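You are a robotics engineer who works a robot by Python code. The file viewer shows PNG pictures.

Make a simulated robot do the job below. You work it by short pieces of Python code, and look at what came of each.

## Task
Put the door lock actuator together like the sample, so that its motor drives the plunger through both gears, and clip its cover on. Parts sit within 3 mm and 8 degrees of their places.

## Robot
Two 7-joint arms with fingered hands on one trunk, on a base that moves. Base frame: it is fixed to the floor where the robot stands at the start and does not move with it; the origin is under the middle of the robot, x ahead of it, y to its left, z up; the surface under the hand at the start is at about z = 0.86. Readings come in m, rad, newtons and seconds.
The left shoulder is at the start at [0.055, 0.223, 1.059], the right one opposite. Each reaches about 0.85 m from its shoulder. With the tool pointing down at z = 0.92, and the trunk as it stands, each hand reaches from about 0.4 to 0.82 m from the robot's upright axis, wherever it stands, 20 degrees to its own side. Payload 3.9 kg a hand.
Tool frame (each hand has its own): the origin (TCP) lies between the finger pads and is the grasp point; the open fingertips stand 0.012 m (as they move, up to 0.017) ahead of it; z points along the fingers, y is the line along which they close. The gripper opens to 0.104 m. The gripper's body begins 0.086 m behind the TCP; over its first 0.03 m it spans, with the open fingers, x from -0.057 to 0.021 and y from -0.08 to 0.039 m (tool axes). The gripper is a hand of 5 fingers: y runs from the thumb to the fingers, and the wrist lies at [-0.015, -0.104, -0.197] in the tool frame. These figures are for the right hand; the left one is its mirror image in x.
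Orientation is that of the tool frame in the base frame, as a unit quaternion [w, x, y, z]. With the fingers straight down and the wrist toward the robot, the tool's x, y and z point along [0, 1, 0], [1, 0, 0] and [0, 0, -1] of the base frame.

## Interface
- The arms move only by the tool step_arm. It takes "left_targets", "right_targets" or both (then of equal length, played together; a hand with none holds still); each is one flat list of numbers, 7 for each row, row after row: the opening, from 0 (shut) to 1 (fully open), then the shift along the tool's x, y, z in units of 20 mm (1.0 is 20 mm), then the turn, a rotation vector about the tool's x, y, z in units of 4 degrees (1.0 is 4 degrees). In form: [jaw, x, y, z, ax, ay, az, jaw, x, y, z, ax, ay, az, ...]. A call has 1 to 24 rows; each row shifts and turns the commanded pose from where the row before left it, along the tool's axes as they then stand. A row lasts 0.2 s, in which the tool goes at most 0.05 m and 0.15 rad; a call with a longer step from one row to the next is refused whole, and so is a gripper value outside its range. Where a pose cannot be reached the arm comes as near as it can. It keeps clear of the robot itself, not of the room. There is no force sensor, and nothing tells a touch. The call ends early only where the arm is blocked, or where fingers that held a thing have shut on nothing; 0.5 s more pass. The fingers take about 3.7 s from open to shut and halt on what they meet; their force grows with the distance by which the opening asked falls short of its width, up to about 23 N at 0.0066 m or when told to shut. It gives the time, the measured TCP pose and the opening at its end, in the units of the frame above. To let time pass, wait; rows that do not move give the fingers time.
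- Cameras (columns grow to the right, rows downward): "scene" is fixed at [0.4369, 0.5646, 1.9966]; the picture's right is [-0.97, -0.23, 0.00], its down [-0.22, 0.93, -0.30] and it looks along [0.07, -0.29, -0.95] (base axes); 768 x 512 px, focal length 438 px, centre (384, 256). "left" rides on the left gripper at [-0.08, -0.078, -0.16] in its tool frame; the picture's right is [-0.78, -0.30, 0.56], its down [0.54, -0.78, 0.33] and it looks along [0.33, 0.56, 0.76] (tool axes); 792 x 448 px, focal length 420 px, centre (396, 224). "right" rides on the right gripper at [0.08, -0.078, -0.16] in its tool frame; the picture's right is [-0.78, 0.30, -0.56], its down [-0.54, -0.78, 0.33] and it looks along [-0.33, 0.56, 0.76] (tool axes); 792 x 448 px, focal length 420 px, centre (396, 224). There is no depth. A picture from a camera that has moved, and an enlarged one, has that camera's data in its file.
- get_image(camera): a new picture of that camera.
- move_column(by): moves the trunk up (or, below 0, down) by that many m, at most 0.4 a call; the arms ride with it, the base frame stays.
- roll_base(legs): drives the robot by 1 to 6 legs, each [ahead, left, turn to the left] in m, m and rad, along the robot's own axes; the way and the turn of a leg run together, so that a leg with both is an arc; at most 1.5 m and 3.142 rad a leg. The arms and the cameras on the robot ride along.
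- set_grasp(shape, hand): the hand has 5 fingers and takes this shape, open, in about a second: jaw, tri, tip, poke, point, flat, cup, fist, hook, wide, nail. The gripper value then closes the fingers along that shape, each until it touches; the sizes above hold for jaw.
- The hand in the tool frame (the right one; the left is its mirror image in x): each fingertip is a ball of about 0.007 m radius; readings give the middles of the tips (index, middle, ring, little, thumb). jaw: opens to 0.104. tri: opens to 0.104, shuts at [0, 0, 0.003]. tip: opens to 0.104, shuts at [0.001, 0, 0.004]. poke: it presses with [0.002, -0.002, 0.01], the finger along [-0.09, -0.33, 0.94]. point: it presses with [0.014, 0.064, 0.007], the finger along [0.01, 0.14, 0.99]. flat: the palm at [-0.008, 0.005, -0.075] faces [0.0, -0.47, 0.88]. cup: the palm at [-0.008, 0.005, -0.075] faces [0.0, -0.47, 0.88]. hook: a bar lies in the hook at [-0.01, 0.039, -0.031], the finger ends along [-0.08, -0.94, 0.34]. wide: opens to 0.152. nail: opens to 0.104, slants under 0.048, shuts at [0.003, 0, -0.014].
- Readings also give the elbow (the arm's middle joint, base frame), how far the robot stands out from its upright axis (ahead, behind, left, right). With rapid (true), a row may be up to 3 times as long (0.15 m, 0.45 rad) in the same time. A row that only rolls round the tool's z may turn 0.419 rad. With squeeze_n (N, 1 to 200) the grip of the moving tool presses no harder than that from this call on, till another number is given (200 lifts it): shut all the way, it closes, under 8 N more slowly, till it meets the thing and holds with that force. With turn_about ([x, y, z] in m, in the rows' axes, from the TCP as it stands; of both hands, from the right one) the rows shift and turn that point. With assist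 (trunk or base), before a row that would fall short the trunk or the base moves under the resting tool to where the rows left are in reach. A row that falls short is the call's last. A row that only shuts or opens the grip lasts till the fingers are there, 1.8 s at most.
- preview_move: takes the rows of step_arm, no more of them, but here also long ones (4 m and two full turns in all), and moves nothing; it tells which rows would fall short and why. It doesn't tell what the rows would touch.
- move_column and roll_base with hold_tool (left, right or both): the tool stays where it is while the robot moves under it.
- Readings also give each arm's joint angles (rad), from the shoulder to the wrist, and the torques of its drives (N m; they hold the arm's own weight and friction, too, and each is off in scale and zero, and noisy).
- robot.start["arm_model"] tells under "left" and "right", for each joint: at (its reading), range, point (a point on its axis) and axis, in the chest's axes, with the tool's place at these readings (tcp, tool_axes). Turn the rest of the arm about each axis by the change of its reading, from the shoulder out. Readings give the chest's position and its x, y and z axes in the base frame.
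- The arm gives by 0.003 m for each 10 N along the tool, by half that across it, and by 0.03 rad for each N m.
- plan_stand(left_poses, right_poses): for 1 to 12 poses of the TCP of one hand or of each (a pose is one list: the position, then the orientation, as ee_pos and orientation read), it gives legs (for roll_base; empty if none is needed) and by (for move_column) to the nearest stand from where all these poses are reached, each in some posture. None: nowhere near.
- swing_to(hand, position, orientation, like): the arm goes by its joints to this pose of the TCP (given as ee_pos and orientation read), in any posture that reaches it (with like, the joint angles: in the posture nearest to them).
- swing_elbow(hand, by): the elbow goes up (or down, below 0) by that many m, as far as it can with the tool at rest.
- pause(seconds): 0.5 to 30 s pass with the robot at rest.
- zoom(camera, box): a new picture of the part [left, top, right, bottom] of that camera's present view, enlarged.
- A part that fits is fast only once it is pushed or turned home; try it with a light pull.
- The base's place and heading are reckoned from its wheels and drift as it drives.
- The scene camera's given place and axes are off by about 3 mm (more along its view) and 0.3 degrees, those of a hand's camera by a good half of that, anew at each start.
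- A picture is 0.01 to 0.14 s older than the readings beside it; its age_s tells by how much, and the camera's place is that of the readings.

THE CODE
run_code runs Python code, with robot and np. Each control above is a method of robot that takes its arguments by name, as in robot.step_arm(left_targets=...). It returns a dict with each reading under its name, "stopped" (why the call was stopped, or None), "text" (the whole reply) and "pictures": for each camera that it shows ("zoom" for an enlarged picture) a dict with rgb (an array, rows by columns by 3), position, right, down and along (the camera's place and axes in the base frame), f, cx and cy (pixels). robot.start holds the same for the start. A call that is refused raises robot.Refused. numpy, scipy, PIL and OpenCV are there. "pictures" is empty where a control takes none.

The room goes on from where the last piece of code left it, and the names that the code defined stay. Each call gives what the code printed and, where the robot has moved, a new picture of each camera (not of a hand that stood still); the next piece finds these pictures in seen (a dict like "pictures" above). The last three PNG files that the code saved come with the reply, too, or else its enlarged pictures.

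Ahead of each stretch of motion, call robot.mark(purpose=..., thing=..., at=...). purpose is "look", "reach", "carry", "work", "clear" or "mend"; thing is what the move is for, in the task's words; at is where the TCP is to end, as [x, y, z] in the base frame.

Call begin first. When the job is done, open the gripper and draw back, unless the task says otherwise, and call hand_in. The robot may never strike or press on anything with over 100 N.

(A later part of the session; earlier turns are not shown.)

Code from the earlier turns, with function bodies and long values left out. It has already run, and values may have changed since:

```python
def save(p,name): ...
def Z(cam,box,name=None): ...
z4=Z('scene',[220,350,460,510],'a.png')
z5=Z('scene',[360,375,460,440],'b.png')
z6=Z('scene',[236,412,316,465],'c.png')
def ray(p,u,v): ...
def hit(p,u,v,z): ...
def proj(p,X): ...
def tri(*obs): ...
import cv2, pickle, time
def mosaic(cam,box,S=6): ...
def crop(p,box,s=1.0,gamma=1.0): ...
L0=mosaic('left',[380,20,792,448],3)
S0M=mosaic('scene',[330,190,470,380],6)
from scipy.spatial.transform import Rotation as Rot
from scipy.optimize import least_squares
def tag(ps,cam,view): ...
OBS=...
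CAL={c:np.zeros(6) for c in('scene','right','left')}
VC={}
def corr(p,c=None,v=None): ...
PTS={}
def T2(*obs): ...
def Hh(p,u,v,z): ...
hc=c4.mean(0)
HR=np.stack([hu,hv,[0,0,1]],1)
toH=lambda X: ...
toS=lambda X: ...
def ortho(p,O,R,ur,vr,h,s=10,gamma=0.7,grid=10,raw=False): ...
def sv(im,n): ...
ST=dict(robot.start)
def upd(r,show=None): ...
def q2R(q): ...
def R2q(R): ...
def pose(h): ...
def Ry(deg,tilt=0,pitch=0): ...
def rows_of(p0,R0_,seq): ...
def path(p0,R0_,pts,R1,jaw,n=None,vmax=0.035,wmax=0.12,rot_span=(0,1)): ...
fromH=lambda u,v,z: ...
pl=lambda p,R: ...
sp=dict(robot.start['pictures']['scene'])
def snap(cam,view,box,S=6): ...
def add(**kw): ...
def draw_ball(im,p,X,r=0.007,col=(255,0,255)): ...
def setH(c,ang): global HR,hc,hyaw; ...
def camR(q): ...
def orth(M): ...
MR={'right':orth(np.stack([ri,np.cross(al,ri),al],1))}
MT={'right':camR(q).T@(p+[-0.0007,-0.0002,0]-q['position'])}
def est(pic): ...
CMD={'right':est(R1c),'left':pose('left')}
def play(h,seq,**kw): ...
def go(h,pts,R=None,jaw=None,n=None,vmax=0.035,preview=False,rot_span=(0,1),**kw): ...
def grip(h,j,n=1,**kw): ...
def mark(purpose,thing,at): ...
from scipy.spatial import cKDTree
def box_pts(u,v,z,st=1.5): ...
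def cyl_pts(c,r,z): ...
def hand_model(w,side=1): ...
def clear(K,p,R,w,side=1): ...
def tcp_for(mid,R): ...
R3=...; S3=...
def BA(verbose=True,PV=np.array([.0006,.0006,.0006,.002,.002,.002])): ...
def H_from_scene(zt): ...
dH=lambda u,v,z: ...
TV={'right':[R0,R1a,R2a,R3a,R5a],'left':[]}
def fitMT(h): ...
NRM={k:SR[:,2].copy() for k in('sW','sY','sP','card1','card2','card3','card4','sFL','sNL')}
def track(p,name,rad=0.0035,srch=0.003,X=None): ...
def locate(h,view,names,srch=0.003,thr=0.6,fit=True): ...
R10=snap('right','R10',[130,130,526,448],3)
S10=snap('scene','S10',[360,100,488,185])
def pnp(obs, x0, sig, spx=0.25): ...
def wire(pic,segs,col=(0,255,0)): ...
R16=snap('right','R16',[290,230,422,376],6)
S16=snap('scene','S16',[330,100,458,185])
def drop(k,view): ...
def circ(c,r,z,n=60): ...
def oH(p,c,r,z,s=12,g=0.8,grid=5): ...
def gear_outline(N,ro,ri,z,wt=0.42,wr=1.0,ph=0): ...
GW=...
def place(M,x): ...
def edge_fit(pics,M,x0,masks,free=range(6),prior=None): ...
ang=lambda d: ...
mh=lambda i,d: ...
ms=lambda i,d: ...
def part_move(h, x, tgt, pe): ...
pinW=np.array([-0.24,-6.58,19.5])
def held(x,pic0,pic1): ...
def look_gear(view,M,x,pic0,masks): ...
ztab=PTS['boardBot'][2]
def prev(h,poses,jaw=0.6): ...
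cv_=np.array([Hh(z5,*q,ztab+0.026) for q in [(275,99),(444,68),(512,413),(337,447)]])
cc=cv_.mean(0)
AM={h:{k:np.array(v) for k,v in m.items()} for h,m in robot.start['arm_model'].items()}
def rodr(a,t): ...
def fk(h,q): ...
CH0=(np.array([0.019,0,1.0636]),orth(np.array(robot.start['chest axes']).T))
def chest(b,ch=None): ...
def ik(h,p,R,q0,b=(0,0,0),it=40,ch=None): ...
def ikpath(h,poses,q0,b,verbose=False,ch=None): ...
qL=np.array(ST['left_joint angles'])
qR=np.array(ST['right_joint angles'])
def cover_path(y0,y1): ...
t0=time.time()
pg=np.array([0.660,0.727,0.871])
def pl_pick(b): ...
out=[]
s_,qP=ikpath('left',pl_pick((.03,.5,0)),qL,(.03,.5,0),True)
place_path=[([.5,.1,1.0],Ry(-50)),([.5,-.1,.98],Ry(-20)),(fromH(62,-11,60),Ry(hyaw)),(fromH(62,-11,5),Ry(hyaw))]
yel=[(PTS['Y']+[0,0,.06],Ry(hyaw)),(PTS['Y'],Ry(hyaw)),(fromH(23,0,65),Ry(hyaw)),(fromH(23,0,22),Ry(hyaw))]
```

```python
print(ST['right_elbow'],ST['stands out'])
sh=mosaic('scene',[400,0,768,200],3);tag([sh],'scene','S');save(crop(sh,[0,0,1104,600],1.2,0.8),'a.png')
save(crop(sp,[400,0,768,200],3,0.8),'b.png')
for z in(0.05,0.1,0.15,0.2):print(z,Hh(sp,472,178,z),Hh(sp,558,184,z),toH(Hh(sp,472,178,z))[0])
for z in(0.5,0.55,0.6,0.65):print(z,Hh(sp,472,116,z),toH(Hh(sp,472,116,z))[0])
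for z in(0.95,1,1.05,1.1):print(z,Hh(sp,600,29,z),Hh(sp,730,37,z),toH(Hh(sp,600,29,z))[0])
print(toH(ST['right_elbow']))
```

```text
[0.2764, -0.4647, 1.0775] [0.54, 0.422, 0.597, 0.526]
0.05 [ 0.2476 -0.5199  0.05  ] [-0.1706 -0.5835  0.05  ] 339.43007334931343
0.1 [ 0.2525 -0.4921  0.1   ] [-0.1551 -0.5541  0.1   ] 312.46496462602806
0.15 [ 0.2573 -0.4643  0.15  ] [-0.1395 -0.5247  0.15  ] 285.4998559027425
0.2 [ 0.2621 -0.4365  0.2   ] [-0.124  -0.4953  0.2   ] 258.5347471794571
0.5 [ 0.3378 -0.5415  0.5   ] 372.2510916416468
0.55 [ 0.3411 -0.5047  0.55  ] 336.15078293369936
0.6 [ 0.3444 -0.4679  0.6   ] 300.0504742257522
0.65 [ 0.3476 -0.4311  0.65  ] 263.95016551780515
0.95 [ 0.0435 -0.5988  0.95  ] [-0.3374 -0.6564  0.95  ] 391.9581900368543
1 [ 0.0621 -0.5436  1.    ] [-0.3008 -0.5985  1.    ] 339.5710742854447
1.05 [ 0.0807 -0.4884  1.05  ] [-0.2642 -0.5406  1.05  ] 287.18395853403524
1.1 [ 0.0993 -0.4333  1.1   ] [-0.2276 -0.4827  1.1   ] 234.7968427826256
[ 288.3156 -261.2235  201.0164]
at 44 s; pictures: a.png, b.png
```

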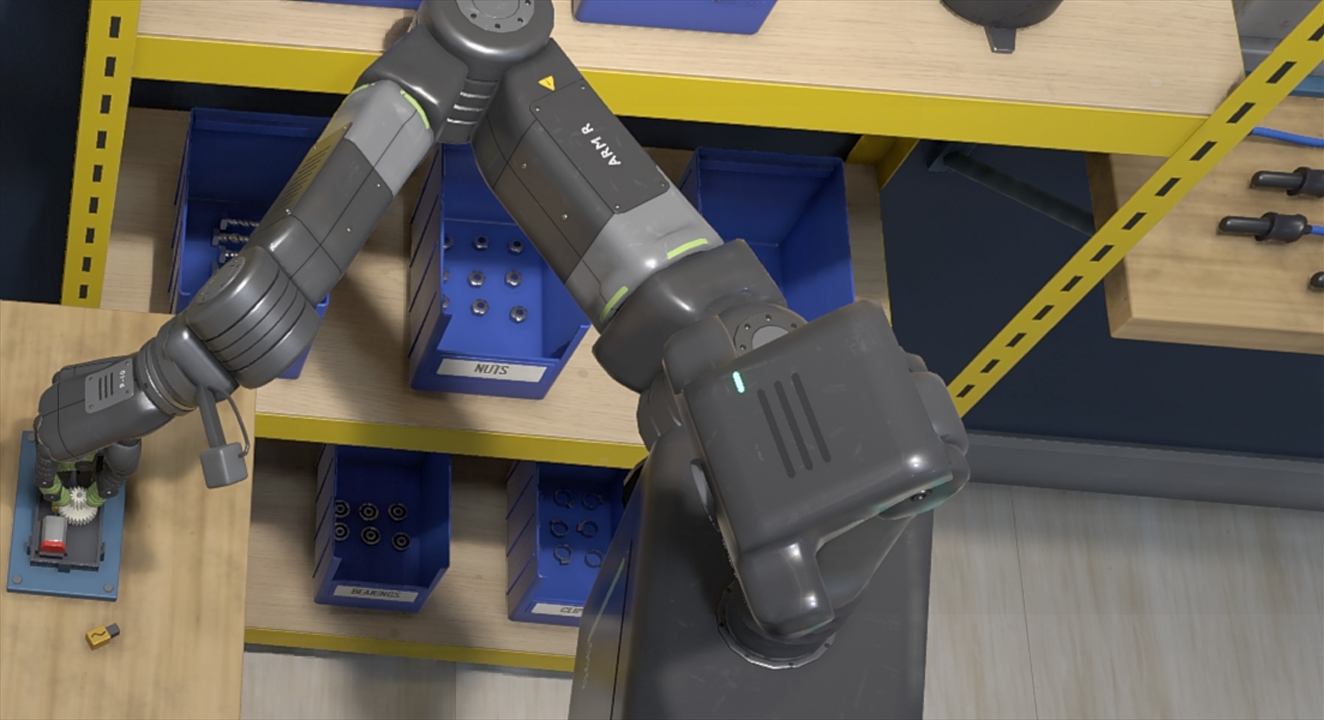

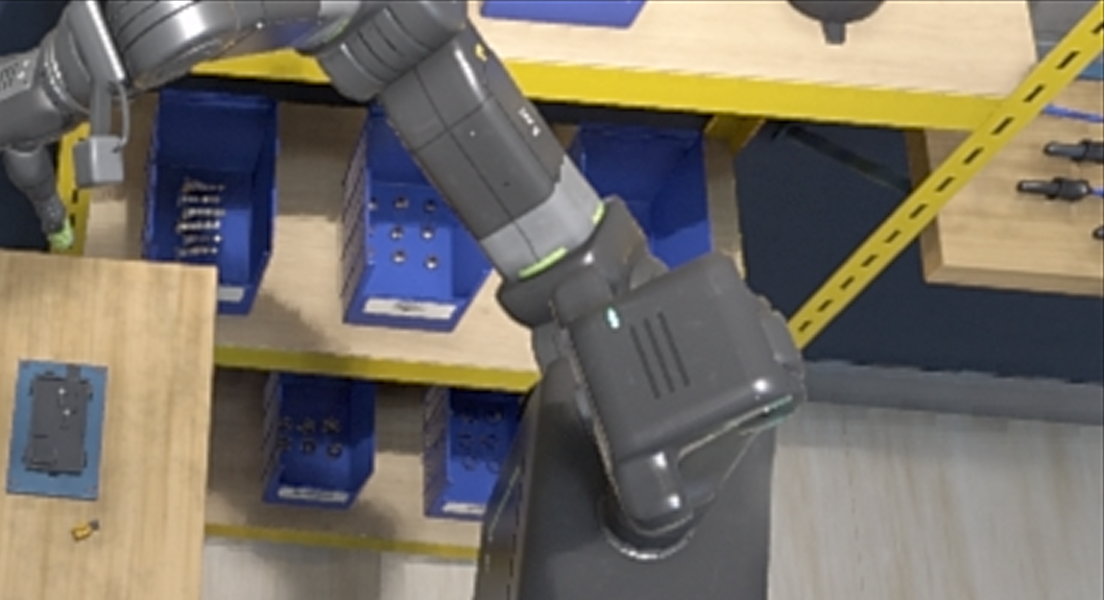

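```python
sg=mosaic('scene',[190,400,350,512],6);tag([sg],'scene','S');save(sg,'a.png')
sg1=mosaic('scene',[240,280,380,400],6);tag([sg1],'scene','S');save(sg1,'b.png')
I3=np.eye(3)
sv(ortho(sg,np.array([.67,.73,ztab]),I3,(-45,45),(-25,25),10,12,0.7,5),'c.png')
```

```text
at 44 s; pictures: a.png, b.png, c.png
```

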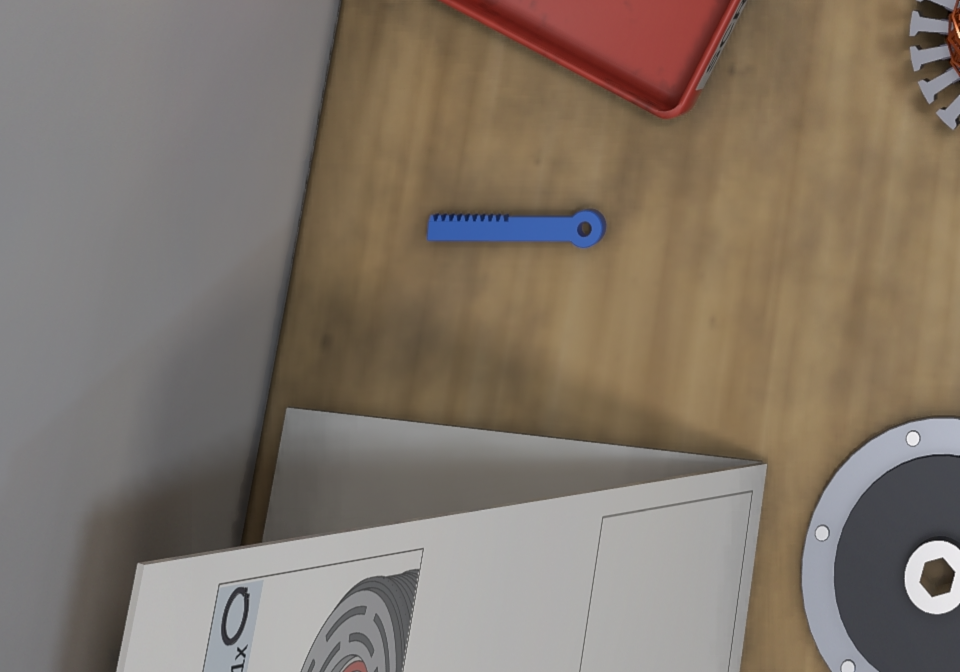

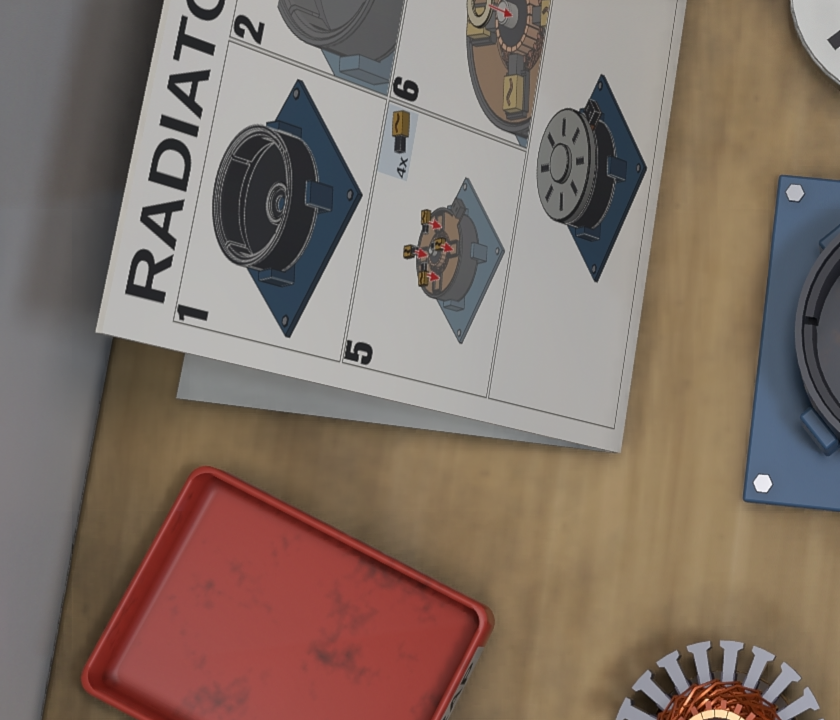

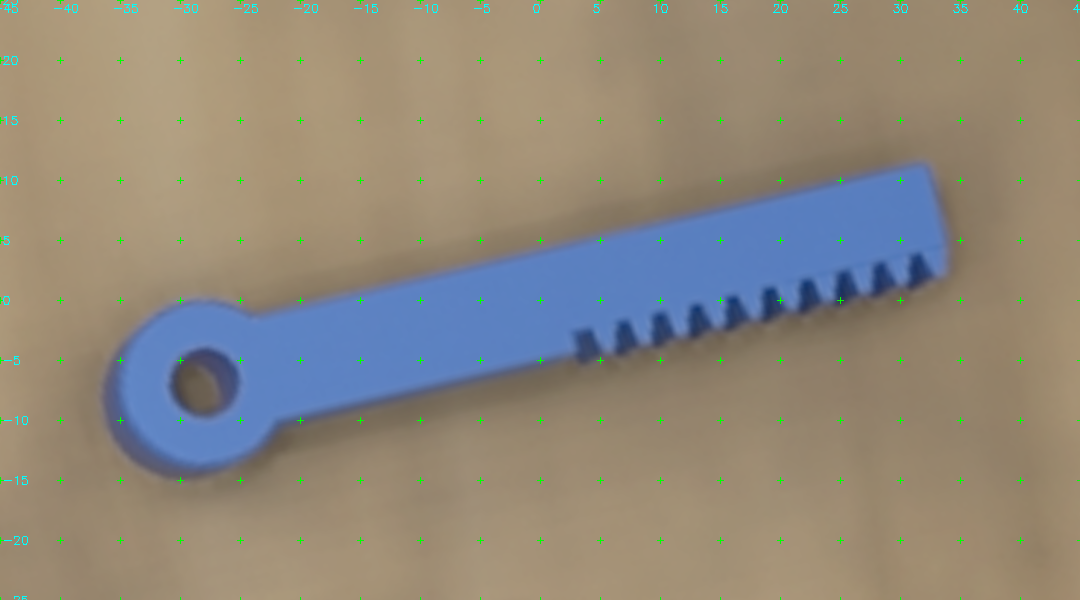

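```python
def sign(p,b,back,top):
    B=Hh(p,*b,ztab+0.003);K=Hh(p,*back,ztab);d=K-B;d[2]=0;d/=np.linalg.norm(d);n_=np.cross([0,0,1],d)
    print('foot',B,toH(B),'back',K,toH(K))
    o,r_=ray(corr(p),*top);nn=HR[:,0];T=o+r_*((B-o)@nn)/(r_@nn);print(' top',T,toH(T),np.degrees(np.arctan2(T[2]-B[2],np.linalg.norm((T-B)[:2]))))
    for a in(45,50,55,60):
        nn=HR@np.array([0,-np.sin(np.radians(a)),np.cos(np.radians(a))]);T_=o+r_*((B-o)@nn)/(r_@nn);print('  ',a,T_,toH(T_))
    return B,T
B1,T1=sign(sg1,(621,452),(177,398),(96,332));print(toH(PTS['pic2']),toH(PTS['pic3']))
B2,T2_=sign(sg,(767,464),(287,408),(140,564))
print(toH(Hh(sg,743,670,ztab+.003)))
print('tray',Hh(sg,668,118,ztab+.03),Hh(sg1,88,688,ztab+.03))
```

```text
foot [0.5609 0.5029 0.8624] [-635.7163  143.0664  -14.0414] back [0.753  0.5242 0.8594] [-632.6126  336.2667  -17.0414]
 top [0.7052 0.5213 1.1493] [-635.7163  288.4936  272.7714] 63.11290006381541
   45 [0.7391 0.5153 1.0407] [-625.5081  321.3609  164.2532]
   50 [0.7312 0.5167 1.0659] [-627.8713  313.7524  189.3743]
   55 [0.7224 0.5182 1.094 ] [-630.5208  305.2216  217.5404]
   60 [0.7123 0.52   1.1263] [-633.5614  295.4318  249.8634]
[-359.7664  143.1538   -3.0441] [-358.5232  177.4824   56.1987]
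foot [0.5482 0.7899 0.8624] [-921.9659  166.6319  -14.0414] back [0.7398 0.8146 0.8594] [-922.281   359.8535  -17.0414]
 top [0.6999 0.8092 1.1222] [-921.9659  319.5215  245.7212] 59.52002284308091
   45 [0.7237 0.831  1.0418] [-940.6257  345.9575  165.2842]
   50 [0.7164 0.8243 1.0665] [-934.8938  337.8369  189.9928]
   55 [0.7082 0.8168 1.094 ] [-928.5042  328.7845  217.5366]
   60 [0.6989 0.8083 1.1254] [-921.2194  318.4638  248.9393]
[-994.1604  165.2119  -14.0414]
tray [0.618  0.6733 0.8894] [0.7447 0.6443 0.8894]
at 44 s; pictures: none, as the robot has not moved
```

```python
def body_model(side=1):
    ch=[[(-43,22,-80,15),(-40,0,-100,18),(-33,-30,-118,21)],[(8,22,-76,16),(4,-2,-95,20),(0,-30,-112,23)],[(-18,20,-80,17),(-16,-20,-110,24)],
        [(-15,-52,-128,34),(-15,-80,-165,37)],[(-15,-104,-197,52),(-15,-104,-197.1,52)],[(20,-78,-160,8),(70,-78,-165,8)],[(84,-84,-170,24),(84,-84,-170.1,24)]]
    out=np.vstack([np.linspace(a,b,4) for c_ in ch for a,b in zip(c_[:-1],c_[1:])])*1e-3;out[:,0]*=side;return out
ims=[]
for S_,R_v in((S10,R10),(S3,R3),(S16,R16)):
    p_,R_=est(R_v);im=S_['rgb'].copy()
    for m in body_model(): draw_ball(im,S_,p_+R_@m[:3],m[3])
    ims.append(im)
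sv(ims[0],'a.png');sv(ims[1],'b.png');sv(ims[2],'c.png')
def sign_pts(B,T,ulen):
    a,b=np.meshgrid(np.linspace(0,1,120),np.linspace(0,1,160));return B+a.reshape(-1,1)*(T-B)+b.reshape(-1,1)*HR[:,0]*ulen
KG=cKDTree(np.vstack([sign_pts(B2,T2_,-0.4),sign_pts(B1,T1,0.42)]))
def clear2(K,p,R,w,side):
    M=np.vstack([hand_model(w,side),body_model(side)]);d,i=K.query(p+M[:,:3]@R.T);d=d-M[:,3];return round(float(d.min())*1e3)
hole=np.array([0.642,0.7231,ztab+.01]);pdir=np.array([np.cos(np.radians(12.8)),np.sin(np.radians(12.8)),0])
for tilt in(0,5,10,15,20,25):
    print(tilt,[(y,clear2(KG,hole+pdir*.018+[0,0,.002],Ry(y,tilt),28,-1)) for y in(-77,-65,-55,-45,-37,-30,-20)])
```

```text
0 [(-77, -40), (-65, -32), (-55, -23), (-45, -14), (-37, -7), (-30, 0), (-20, 8)]
5 [(-77, -30), (-65, -22), (-55, -12), (-45, -3), (-37, 5), (-30, 11), (-20, 19)]
10 [(-77, -24), (-65, -11), (-55, -2), (-45, 8), (-37, 15), (-30, 21), (-20, 30)]
15 [(-77, -14), (-65, -3), (-55, 8), (-45, 17), (-37, 25), (-30, 31), (-20, 40)]
20 [(-77, -8), (-65, 6), (-55, 16), (-45, 26), (-37, 34), (-30, 41), (-20, 50)]
25 [(-77, 0), (-65, 13), (-55, 24), (-45, 35), (-37, 43), (-30, 51), (-20, 60)]
at 44 s; pictures: a.png, b.png, c.png
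```

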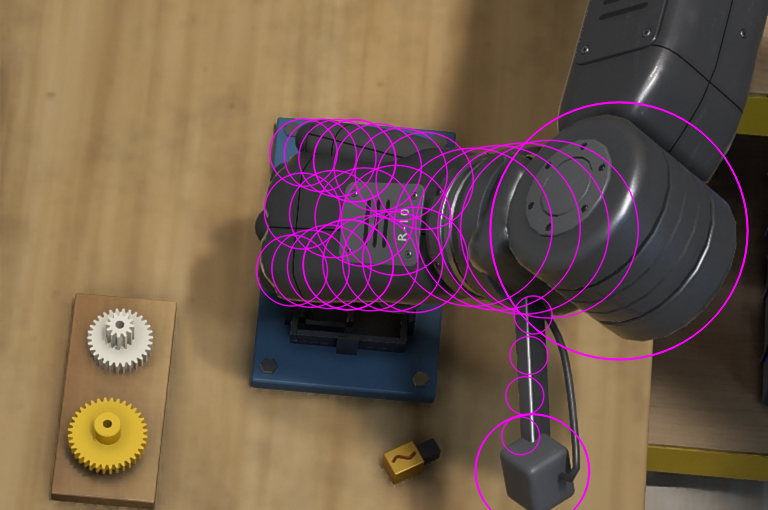

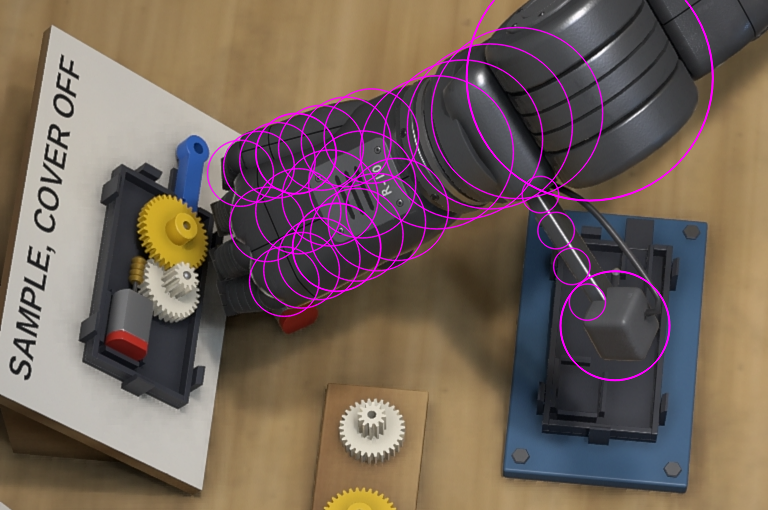

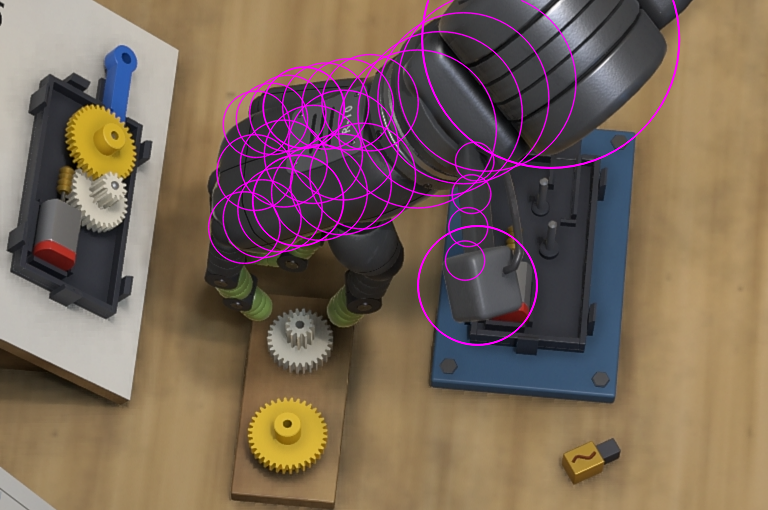

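```python
def pl_pick(b,y=-42,t=12): return [(np.r_[b[0]+.47,b[1]+.31,1.04],Ry(-15+b[2],t/2)),(pg+[-.05,0,.1],Ry(y,t)),(pg+[0,0,.03],Ry(y,t)),(pg,Ry(y,t))]
out=[]
for by in(.15,.2,.25,.3,.35,.4):
    for fw in(0,0.03,0.06):
        b=(round(fw-0.127*by,3),by,0);s_,q=ikpath('left',pl_pick(b),qL,b);out.append((float(s_),b,fw,round(float(q[3]),2)))
print([o for o in out if o[0]>0])
s_,qP=ikpath('left',pl_pick((0,.32,0)),qL,(0,.32,0),True)
def place_path(y,t): return [([.5,.1,1.0],Ry(-30,t)),([.5,-.1,.98],Ry(-10,t)),(fromH(62,-11,40),Ry(y,t)),(fromH(62,-11,5),Ry(y,t))]
for bx,by in[(0,0),(.04,-.03),(0.03,-.08),(0,-.06)]:
    for th in(-25,-15,-7):
        b=(bx,by,th)
        print(b,[float(ikpath('left',place_path(y,t),qP,b)[0]) for y,t in[(7,0),(7,12),(17,12),(27,12),(40,12)]],ikpath('left',[([.45,.1,1.03],Ry(0))]+cover_path(23.5,-172.75)[1:],qL,b)[0])
```

```text
[(0.27, (0.041, 0.15, 0), 0.06, 0.53), (0.27, (0.005, 0.2, 0), 0.03, 0.57), (0.27, (0.035, 0.2, 0), 0.06, 0.84), (0.27, (-0.032, 0.25, 0), 0, 0.5), (0.27, (-0.002, 0.25, 0), 0.03, 0.81), (0.27, (0.028, 0.25, 0), 0.06, 1.02), (0.27, (-0.038, 0.3, 0), 0, 0.73), (0.27, (-0.008, 0.3, 0), 0.03, 0.97), (0.27, (0.022, 0.3, 0), 0.06, 1.16), (0.27, (-0.044, 0.35, 0), 0, 0.86), (0.27, (-0.014, 0.35, 0), 0.03, 1.08), (0.27, (0.016, 0.35, 0), 0.06, 1.26), (0.27, (-0.051, 0.4, 0), 0, 0.94), (0.27, (-0.021, 0.4, 0), 0.03, 1.14), (0.27, (0.009, 0.4, 0), 0.06, 1.32)]
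[ 1.55  1.11 -0.71  2.    1.36 -1.74  0.45] 0.0 6 0.27 [0.21 0.83 1.05]
[ 1.47  0.97 -0.76  1.3   1.41 -1.44 -0.59] 0.0 6 0.57 [0.25 0.8  1.02]
[ 1.41  0.85 -0.79  1.08  1.37 -1.3  -0.73] 0.0 6 0.71 [0.28 0.78 1.  ]
[ 1.35  0.86 -0.8   1.09  1.37 -1.24 -0.74] 0.0 6 0.77 [0.27 0.78 0.99]
(0, 0, -25) [0.19, 0.18, 0.18, 0.18, 0.14] -0.04
(0, 0, -15) [0.23, 0.21, 0.19, 0.12, 0.04] 0.08
(0, 0, -7) [0.22, 0.07, 0.0, -0.16, -0.38] -0.19
(0.04, -0.03, -25) [0.13, 0.07, 0.07, 0.07, 0.07] -0.17
(0.04, -0.03, -15) [0.22, 0.17, 0.17, 0.17, 0.14] 0.1
(0.04, -0.03, -7) [0.25, 0.16, 0.11, 0.05, -0.04] 0.14
(0.03, -0.08, -25) [0.13, 0.1, 0.1, 0.1, 0.1] 0.01
(0.03, -0.08, -15) [0.2, 0.19, 0.19, 0.19, 0.19] 0.1
(0.03, -0.08, -7) [0.24, 0.21, 0.21, 0.2, 0.14] 0.15
(0, -0.06, -25) [0.16, 0.14, 0.14, 0.14, 0.14] 0.03
(0, -0.06, -15) [0.22, 0.19, 0.19, 0.19, 0.15] 0.12
(0, -0.06, -7) [0.25, 0.21, 0.21, 0.14, 0.07] 0.06
at 44 s; pictures: none, as the robot has not moved
```

```python
p0,R_=CMD['right'];park=np.array([0.555,-0.095,1.23]);mark('clear','white gear',park)
s2=path(p0+dH(0,0,2),R_,[p0+[0,0,0.1],park],R_,0.22,13)
play('right',[(p0+dH(0,0,2),R_,0),(p0+dH(0,0,2),R_,0.22)]+s2)
print(ST['right_elbow'])
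S23=snap('scene','S23',[360,100,488,185])
ms2=lambda i,d:[np.ones(len(d),bool),np.ones(len(d),bool),np.ones(len(d),bool),(ang(d)>150)&(ang(d)<210)][i]
xW=edge_fit([S23],GW,[pinW[0],pinW[1],17.7,0,0,3],[ms2],free=[2,5])
save(crop(S23,[250,100,470,400],3.5,0.6),'a.png')
```

```text
t 48.8 right [ 0.5554 -0.0945  1.2302] yaw 12.02 z-axis [ 0.0041  0.0019 -1.    ] w 0.0248 
 tips [[0.0, 0.0187, 0.0049], [-0.0082, -0.0038, -0.0466], [-0.0252, -0.007, -0.0555], [-0.0352, -0.0086, -0.0622], [0.0002, -0.0199, 0.003]] 
 q [2.358, 0.37, -1.33, 1.148, -1.588, 1.691, -2.529] tau [12.91, -0.33, 4.25, -1.96, -0.45, -0.9, 0.06]
 reading-aim mm [0.4 0.5 0.2] deg [-0.05 -0.17 -0.05]
[0.3063, -0.3232, 1.2411]
fit [-0.24 -6.58 18.26  0.    0.   -9.88] 0.898
at 49 s; pictures: scene, right, a.png
```

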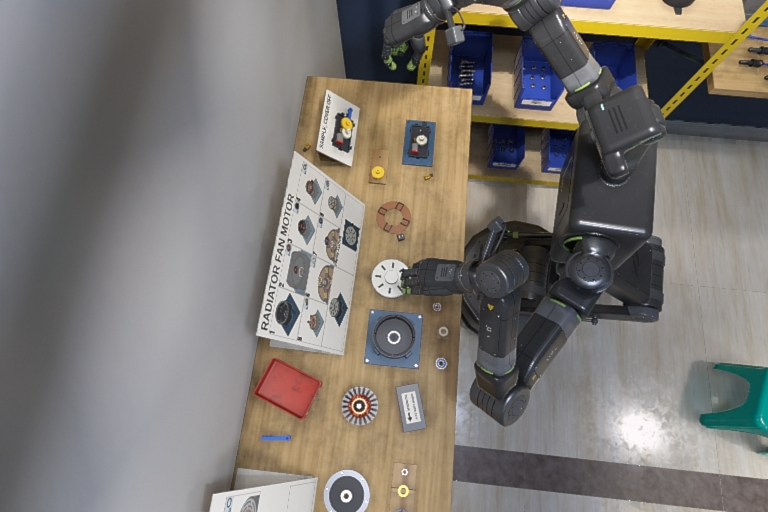

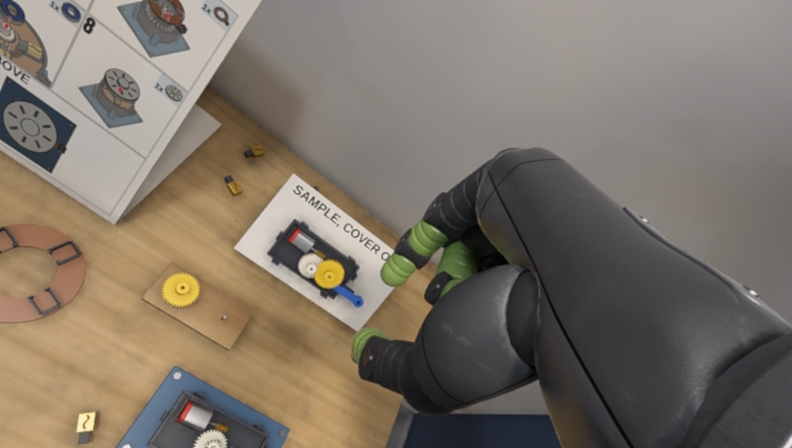

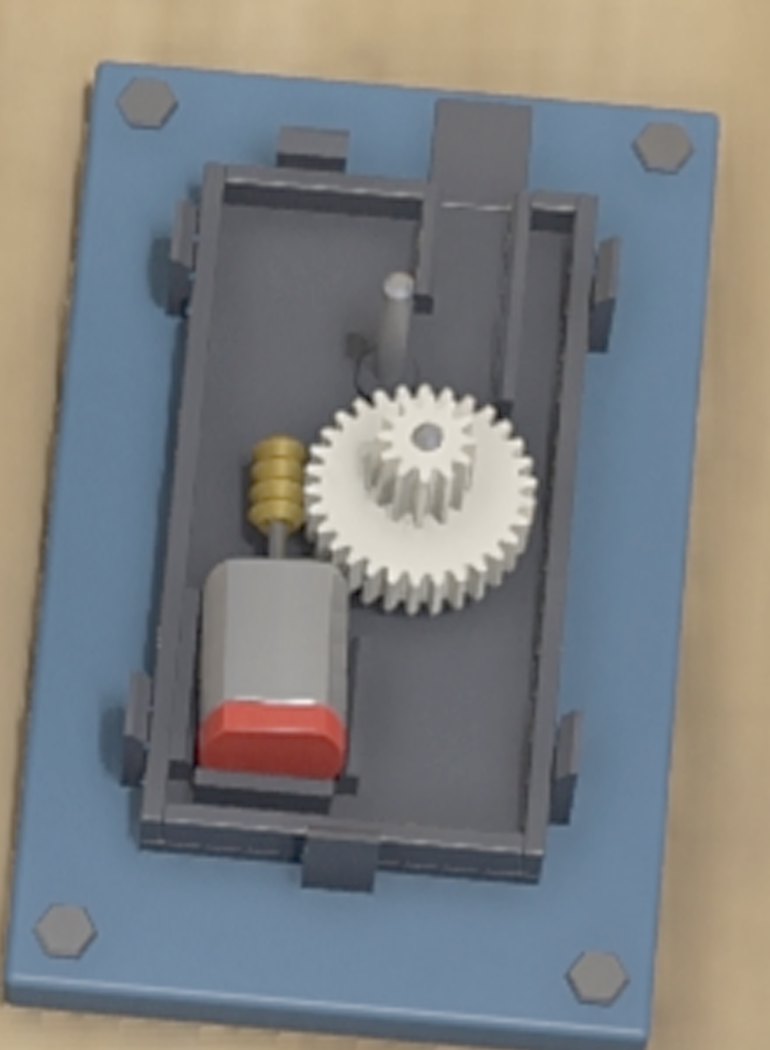

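```python
for k in('pic','pic2','pic3'): NRM[k]=HR@np.array([0,-np.sin(np.radians(60)),.5])
pe,Re=locate('right','R23',['Y','sY','sW','card1','card4','boltFL','pic','pic2','pic3'],srch=0.005)
mark('reach','plunger',hole+pdir*.018)
r=upd(robot.roll_base(legs=[[0.005,0.28,0]]),['left']);print(ST['robot x, y, heading'])
upd(robot.set_grasp(shape='tip',hand='left'),'left');
save(crop(S23,[250,100,470,400],1,0.6),'a.png')
```

```text
[('Y', 0.88, (-1.08, -0.08)), ('sY', 0.98, (-1.42, -0.25)), ('sW', 0.97, (-1.25, -0.08)), ('card1', 0.75, (-0.92, 0.08)), ('card4', 0.97, (-0.83, 0.08)), ('boltFL', 0.93, (-0.83, -0.0)), ('pic', 0.14, (-2.83, -3.58))]
H [ 0.4992 -0.1457  0.8765] 7.245546246027374
mount [ 0.08   -0.0768 -0.1596] sd [0.0006 0.0007 0.0008]
est [ 0.5539 -0.0949  1.2285] H [-43.4443  60.6803 352.0149] est-aim [-1.1  0.1 -1.5] est-reading [-1.5 -0.4 -1.7] rot [ 0.   -0.16 -0.09]
tips H [array([-45. ,  79.3, 347.2]), array([-42. ,  40.8, 348.9])]
t 51.3 left [0.3926 0.5962 1.0668] yaw -0.24 z-axis [-0.0014 -0.0014 -1.    ] w 0.1038 
 tips [[-0.0057, 0.0569, 0.0025], [0.0109, 0.058, 0.0037], [0.0271, 0.0604, 0.0003], [0.0433, 0.0563, -0.0194], [-0.0003, -0.0589, 0.0023]] 
 q [1.524, 1.138, -0.435, 2.189, 1.484, -2.019, 0.84] tau [9.19, 0.87, 4.17, -2.63, -0.61, 0.39, -0.13]
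[0.005, 0.2851, 0.003]
t 52.2 left [0.3931 0.5947 1.0674] yaw -0.24 z-axis [-0.0014 -0.0014 -1.    ] w 0.1031 
 tips [[-0.0012, 0.0581, 0.0027], [0.0093, -0.0034, -0.0452], [0.0262, -0.0069, -0.0495], [0.0372, -0.0091, -0.0559], [-0.0003, -0.0589, 0.0023]] 
 q [1.525, 1.136, -0.436, 2.189, 1.484, -2.021, 0.841] tau [8.67, 0.98, 4.38, -2.77, -0.55, 0.46, -0.23]
at 52 s; pictures: scene, right, left, a.png
```

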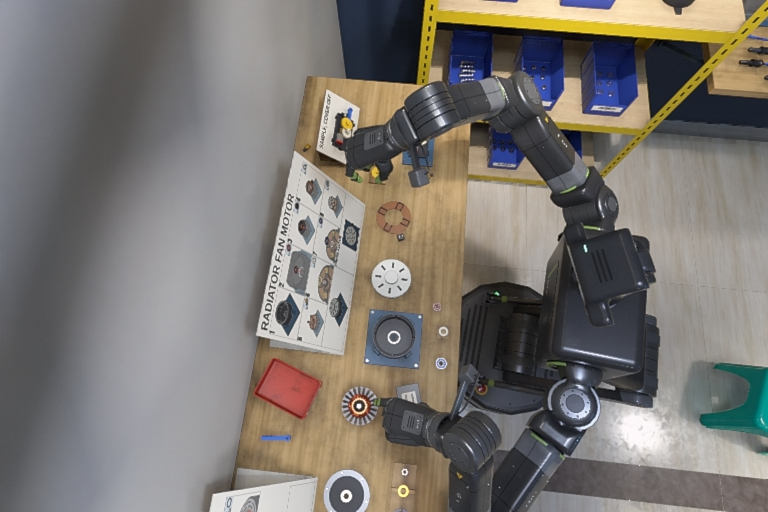

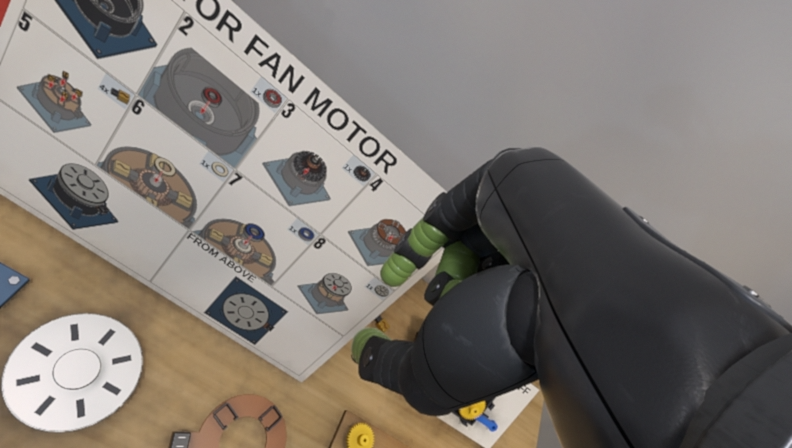

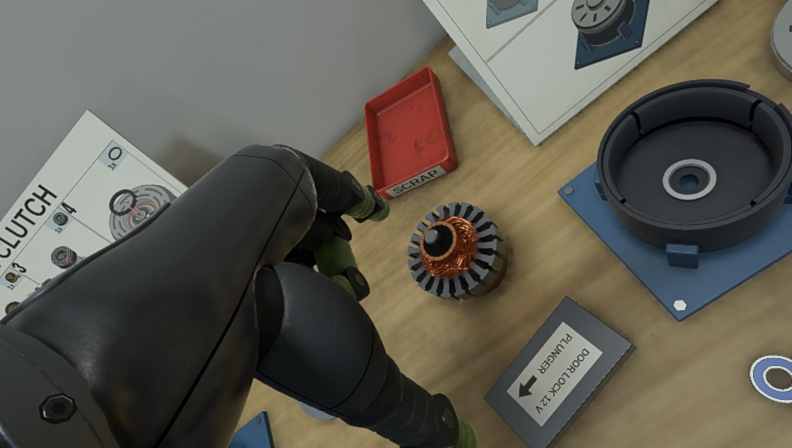

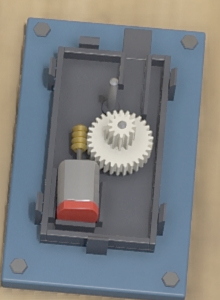

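```python
STAND={};SD={};CUR=['B']
def tag(ps,cam,view):
    for p in ps: p['cam']=cam;p['view']=view
    if cam!='scene' and view not in VC: STAND[view]=CUR[0]
def standT(d): return rodr([0,0,1],d[2]),np.array([d[0],d[1],0])
def corr(p,c=None,v=None):
    c=CAL[p['cam']] if c is None else c
    c=c+(VC.get(p['view'],np.zeros(6)) if v is None else v)
    Rz,t=standT(SD.get(STAND.get(p['view']),np.zeros(3)))
    R=Rz@orth(camR(p));R2=R@Rot.from_rotvec(c[3:]).as_matrix()
    q=dict(p);q.update(position=Rz@p['position']+t+R@c[:3],right=R2[:,0],down=R2[:,1],along=R2[:,2]);return q
def BA(verbose=True,PV=np.array([.0007,.0007,.0007,.002,.002,.002])):
    names=[n for n in OBS if len({o[0]['view'] for o in OBS[n]})>1]
    views=sorted({o[0]['view'] for n in names for o in OBS[n]}-{'S'});stands=sorted({STAND[v] for v in views if v in STAND})
    cams=list(CAL);nv=18+6*len(views);ns=nv+3*len(stands)
    x0=np.concatenate([CAL[c] for c in cams]+[VC.get(v,np.zeros(6)) for v in views]+[SD.get(s,np.zeros(3)) for s in stands]+[T2(*OBS[n])[0] for n in names])
    pri=np.concatenate([[.003,.003,.008,.005,.005,.005]]+[[.0015,.0015,.003,.003,.003,.003]]*2+[PV]*len(views)+[[.03,.03,.03]]*len(stands))
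    ob=[(i,o) for i,n in enumerate(names) for o in OBS[n]]
    I=np.array([i for i,o in ob]);Rn=np.array([orth(camR(o[0])) for i,o in ob]);Pn=np.array([o[0]['position'] for i,o in ob])
    ic=np.array([cams.index(o[0]['cam']) for i,o in ob]);iv=np.array([(views+['S']).index(o[0]['view']) for i,o in ob]);is_=np.array([(stands+[None]).index(STAND.get(o[0]['view'])) for i,o in ob])
    uv=np.array([[(o[1]-o[0]['cx'])/o[0]['f'],(o[2]-o[0]['cy'])/o[0]['f']] for i,o in ob]);sg_=np.array([(0.13 if o[0]['cam']=='scene' else 0.3)/420 for i,o in ob])
    def res(x):
        c=x[:18].reshape(3,6)[ic]+np.vstack([x[18:nv].reshape(-1,6),np.zeros(6)])[iv];D=np.vstack([x[nv:ns].reshape(-1,3),np.zeros(3)])[is_]
        P=x[ns:].reshape(-1,3)[I].copy();P[:,:2]-=D[:,:2];cs,sn=np.cos(D[:,2]),np.sin(D[:,2]);P=np.stack([cs*P[:,0]+sn*P[:,1],-sn*P[:,0]+cs*P[:,1],P[:,2]],1)
        d=np.einsum('nij,ni->nj',Rn,P-Pn)-c[:,:3];d=Rot.from_rotvec(c[:,3:]).inv().apply(d)
        return np.concatenate([((d[:,:2]/d[:,2:]-uv)/sg_[:,None]).ravel(),x[:ns]/pri])
    s=least_squares(res,x0,x_scale=0.001,loss='soft_l1',f_scale=2);x=s.x
    CAL.update(zip(cams,x[:18].reshape(3,6)));VC.update(zip(views,x[18:nv].reshape(-1,6)));SD.update(zip(stands,x[nv:ns].reshape(-1,3)));PTS.update(zip(names,x[ns:].reshape(-1,3)))
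    H_from_scene(PTS['boltFL'][2]+0.0071)
    if verbose: print({c:(v*1e3).round(1) for c,v in CAL.items()},{c:(v*1e3).round(1) for c,v in SD.items()})
    k=0
    for n in names:
        for o in OBS[n]:
            if abs(s.fun[k:k+2]).max()>3.4: print('  resid',n,o[0]['view'],s.fun[k:k+2].round(1))
            k+=2
def fitMT(h):
    v=[]
    for pp in TV[h]:
        Rz,t=standT(SD.get(STAND.get(pp['view']),np.zeros(3)));q=corr(pp);v.append(camR(q).T@(Rz@pp['tool'][0]+t-q['position']))
    MT[h]=np.mean(v,0);print('mount',MR[h]@(-MT[h]))
L0['tool']=(np.array(robot.start['left_ee_pos']),q2R(robot.start['left_orientation']));TV['left']=[L0]
L1=snap('left','L1',[396,0,792,448],3);save(crop(L1,[0,0,1188,1344],1,0.8),'a.png')
R24=snap('right','R24',[0,150,396,448],3);save(R24,'b.png')
for k in('s1','s2','s3','s4','s5','pic','pic2','pic3','Y','b1'):print(k,proj(corr(R24),PTS[k]))
```

```text
s1 [374.0286 640.6263]
s2 [343.8429 728.0233]
s3 [329.7258 572.8777]
s4 [232.3385 558.7953]
s5 [133.3472 610.5133]
pic [745.6053 498.0063]
pic2 [618.8722 499.9661]
pic3 [717.0281 391.4142]
Y [1101.6053  881.2297]
b1 [ 50.4952 402.0314]
at 52 s; pictures: a.png, b.png
```

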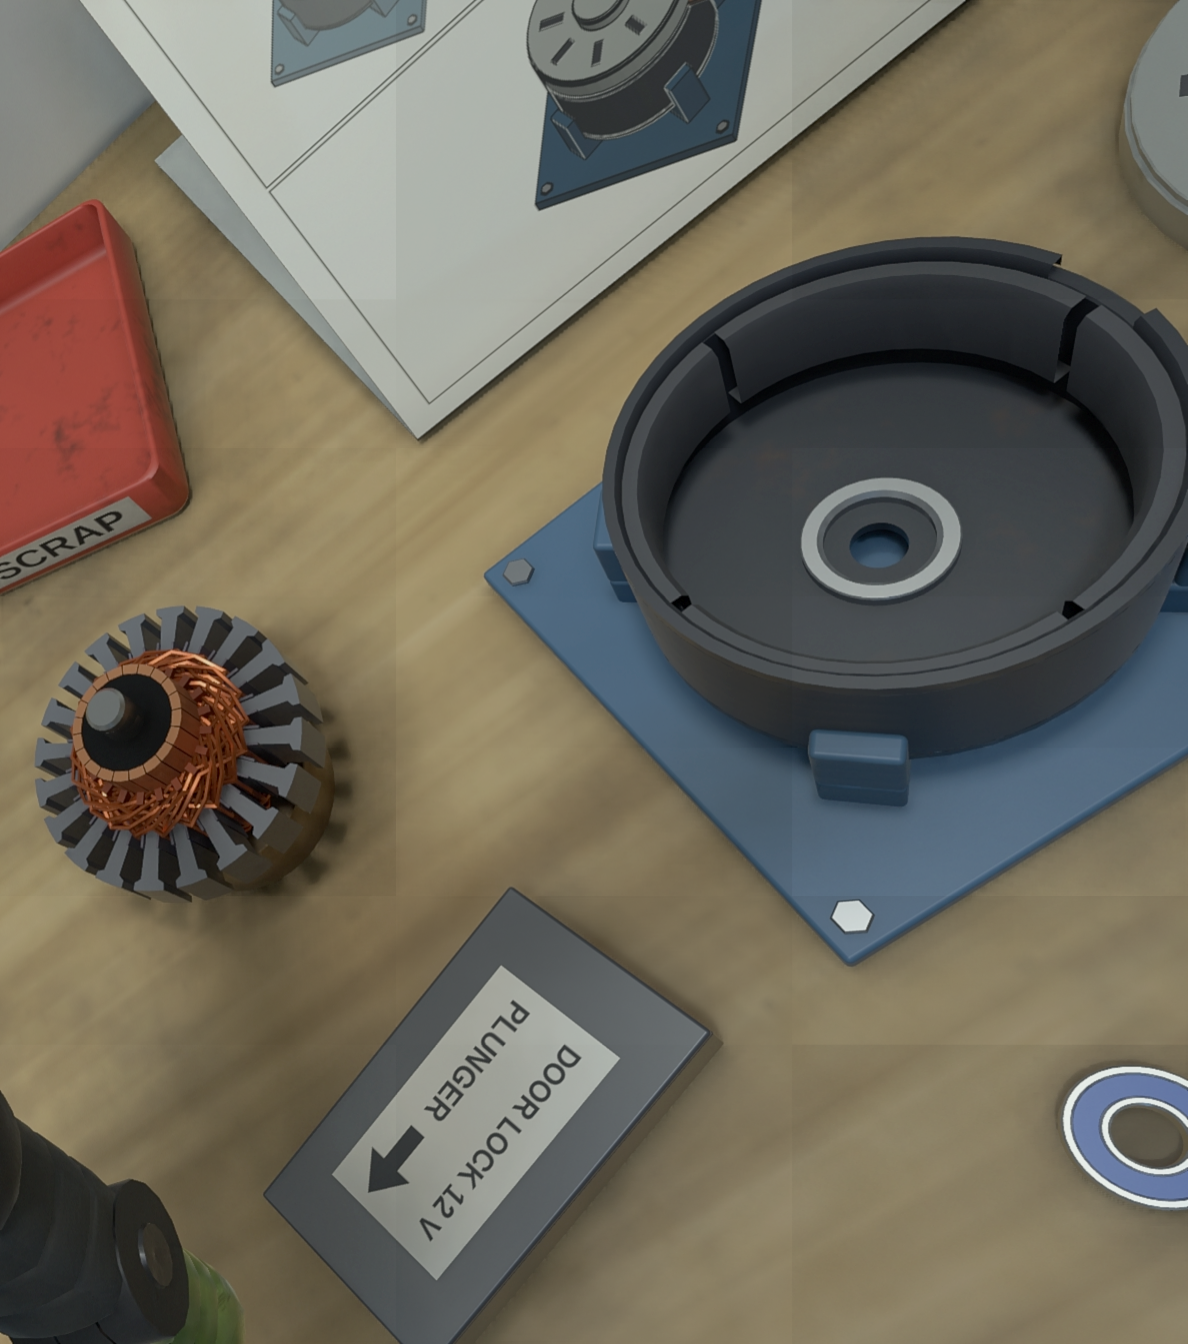

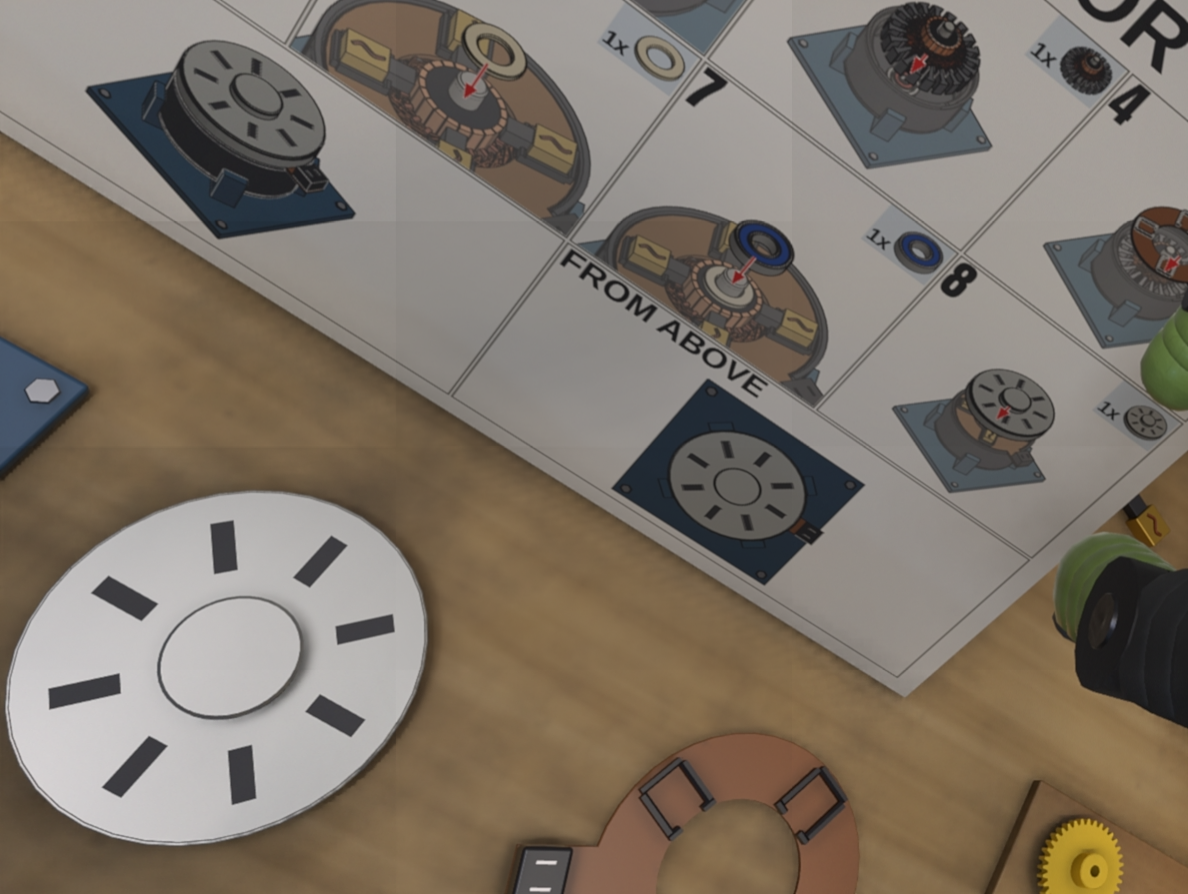

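```python
add(s1=(R24,365,629.5),s2=(R24,335,715.5),s3=(R24,320.5,561),s4=(R24,223.5,547),s5=(R24,124.5,598),pic=(R24,737.5,487.5),pic2=(R24,612,488),pic3=(R24,708,379),Y=(R24,1095,871.5),b1=(R24,41.5,391))
OBS.update({'b3':[(L1,518,571),(S0M,222.5,1023)],'b4':[(L1,852.5,916),(S0M,516,1054)],'foot1':[(L1,420,439),(sg1,621,452)],'back1':[(L1,156,161),(sg1,177,398)],
'p4':[(L1,536,210),(sg1,596,282),(R24,86,88)],'p5':[(L1,736,141),(sg1,647,168),(R24,218,239)],'shaft':[(L1,106,710),(z4,445,180)],
'c1':[(L1,511,887),(z5,275,99)],'c2':[(L1,711,1033),(z5,444,68)],'c4':[(L1,264,1194),(z5,337,447)],
'l1':[(L1,501,965),(z5,318,151)],'l2':[(L1,620,1058),(z5,422,130.5)],'l3':[(L1,437,1280),(z5,467,361)],'l4':[(L1,332,1174),(z5,361,381.5)]})
for k in('p4','p5','foot1'):NRM[k]=NRM['pic']
BA();TV['left'].append(L1);fitMT('left');fitMT('right')
for k in('b3','b4','back1','foot1','shaft','c1','c2','c4','l1','l2','l3','l4','boardBot'):print(k,PTS[k])
ztab=PTS['boardBot'][2];CMD['left']=est(L1);print(CMD['left'],pose('left')[0])
hole=Hh(z6,493,252,ztab+.01);print(hole)
B1,T1=sign(sg1,(621,452),(177,398),(96,332));B2,T2_=sign(sg,(767,464),(287,408),(140,564))
g=dict(seen['left']);tag([g],'left','L1');print(T2((g,87,109),(sg,140,564)))
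```

```text
H [ 0.499  -0.1457  0.8766] 7.203379220487207
{'scene': array([ -1.5,   0.6, -10.8,  -1. ,  -1.5,   1. ]), 'right': array([-0.1, -0.7,  0.8,  0.3, -0.1, -0.3]), 'left': array([-0.2,  0.2,  0.9,  0.8, -1.6, -0.3])} {'B': array([-0.5, -4.8,  0.1])}
mount [-0.0794 -0.0781 -0.16  ]
mount [ 0.08   -0.077  -0.1596]
b3 [0.4991 0.5017 0.869 ]
b4 [0.3759 0.4859 0.8684]
back1 [0.7525 0.5234 0.8617]
foot1 [0.561  0.5024 0.8638]
shaft [0.4884 0.6095 0.9469]
c1 [0.4144 0.5483 0.8838]
c2 [0.3637 0.5266 0.8819]
c4 [0.373  0.645  0.8834]
l1 [0.3978 0.5605 0.8848]
l2 [0.3667 0.547  0.8837]
l3 [0.3388 0.6112 0.8845]
l4 [0.37   0.6245 0.8856]
boardBot [ 0.5794 -0.0996  0.8596]
(array([0.393 , 0.5913, 1.0671]), array([[ 0.    ,  1.    , -0.0021],
       [ 1.    , -0.    , -0.0019],
       [-0.0019, -0.0021, -1.    ]])) [0.3931 0.5947 1.0674]
[0.6426 0.722  0.8696]
foot [0.5612 0.5024 0.8626] [-635.1831  142.8991  -14.0177] back [0.753  0.5235 0.8596] [-632.085   335.8704  -17.0177]
 top [0.7058 0.5207 1.1476] [-635.1831  288.6395  270.9511] 62.9136269307788
   45 [0.7391 0.5147 1.0407] [-625.0781  320.9974  164.0806]
   50 [0.7313 0.5161 1.0658] [-627.4509  313.399   189.1762]
   55 [0.7225 0.5177 1.0939] [-630.1115  304.8795  217.3143]
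   60 [0.7124 0.5195 1.1262] [-633.1648  295.1023  249.606 ]
foot [0.5487 0.789  0.8626] [-921.0746  166.4166  -14.0177] back [0.7401 0.8135 0.8596] [-921.3873  359.3847  -17.0177]
 top [0.7    0.8081 1.1226] [-921.0746  318.9542  245.9491] 59.597382575965575
   45 [0.724  0.83   1.0417] [-939.7919  345.5184  165.084 ]
   50 [0.7167 0.8233 1.0664] [-934.0791  337.4106  189.765 ]
   55 [0.7085 0.8159 1.0939] [-927.7107  328.3723  217.279 ]
   60 [0.6992 0.8074 1.1253] [-920.4497  318.0673  248.6489]
(array([0.6992, 0.8075, 1.1251]), [0.0001, 0.0001])
at 52 s; pictures: none, as the robot has not moved
```

```python
KG=cKDTree(np.vstack([sign_pts(B2,np.array([0.6992,0.8075,1.1251]),-0.4),sign_pts(B1,T1,0.42)]))
Rk=Ry(-44,13,-1);gk=hole+pdir*0.0185;gk[2]=ztab+0.0085;gk=gk-Rk@[0,0,0.0036]
seq=go('left',[[0.57,0.70,1.03],gk+[-0.005,0,0.06],gk+[0,0,0.025]],Rk,0.27,n=15,preview=True)
cl=[clear2(KG,p_,R_,40,-1) for p_,R_,_ in seq];print(cl,clear2(KG,gk,Rk,28,-1))
if min(cl)>10:
    mark('reach','plunger',gk);play('left',seq);print(ST['left_elbow'])
    L2=snap('left','L2',[330,220,528,420],4);save(L2,'a.png')
    S24=snap('scene','S24',[200,370,392,512],4);save(S24,'b.png')
```

```text
15 every row is in reach
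left fingertips at the last pose, as now bent (base frame): [[0.7, 0.688, 0.896], [0.655, 0.73, 0.945], [0.663, 0.744, 0.954], [0.668, 0.753, 0.961], [0.617, 0.77, 0.895]]
[217, 210, 198, 185, 173, 158, 125, 95, 70, 54, 48, 37, 28, 21, 19] 13
t 56.3 left [0.6586 0.7282 0.8967] yaw -44.15 z-axis [ 0.1688  0.1514 -0.974 ] w 0.024 
 tips [[-0.0013, 0.0205, 0.0038], [0.0088, -0.004, -0.0468], [0.0248, -0.0068, -0.0557], [0.0358, -0.0084, -0.062], [-0.0005, -0.0218, 0.0023]] 
 q [1.37, 0.869, -0.667, 1.03, 1.36, -1.339, -0.874] tau [16.39, 2.94, 5.54, 2.36, 0.33, 0.52, -0.11]
 reading-aim mm [-1.4  2.6  0.1] deg [ 0.09 -0.01  0.08]
[0.2727, 0.7498, 0.9953]
at 56 s; pictures: scene, left, a.png, b.png
```

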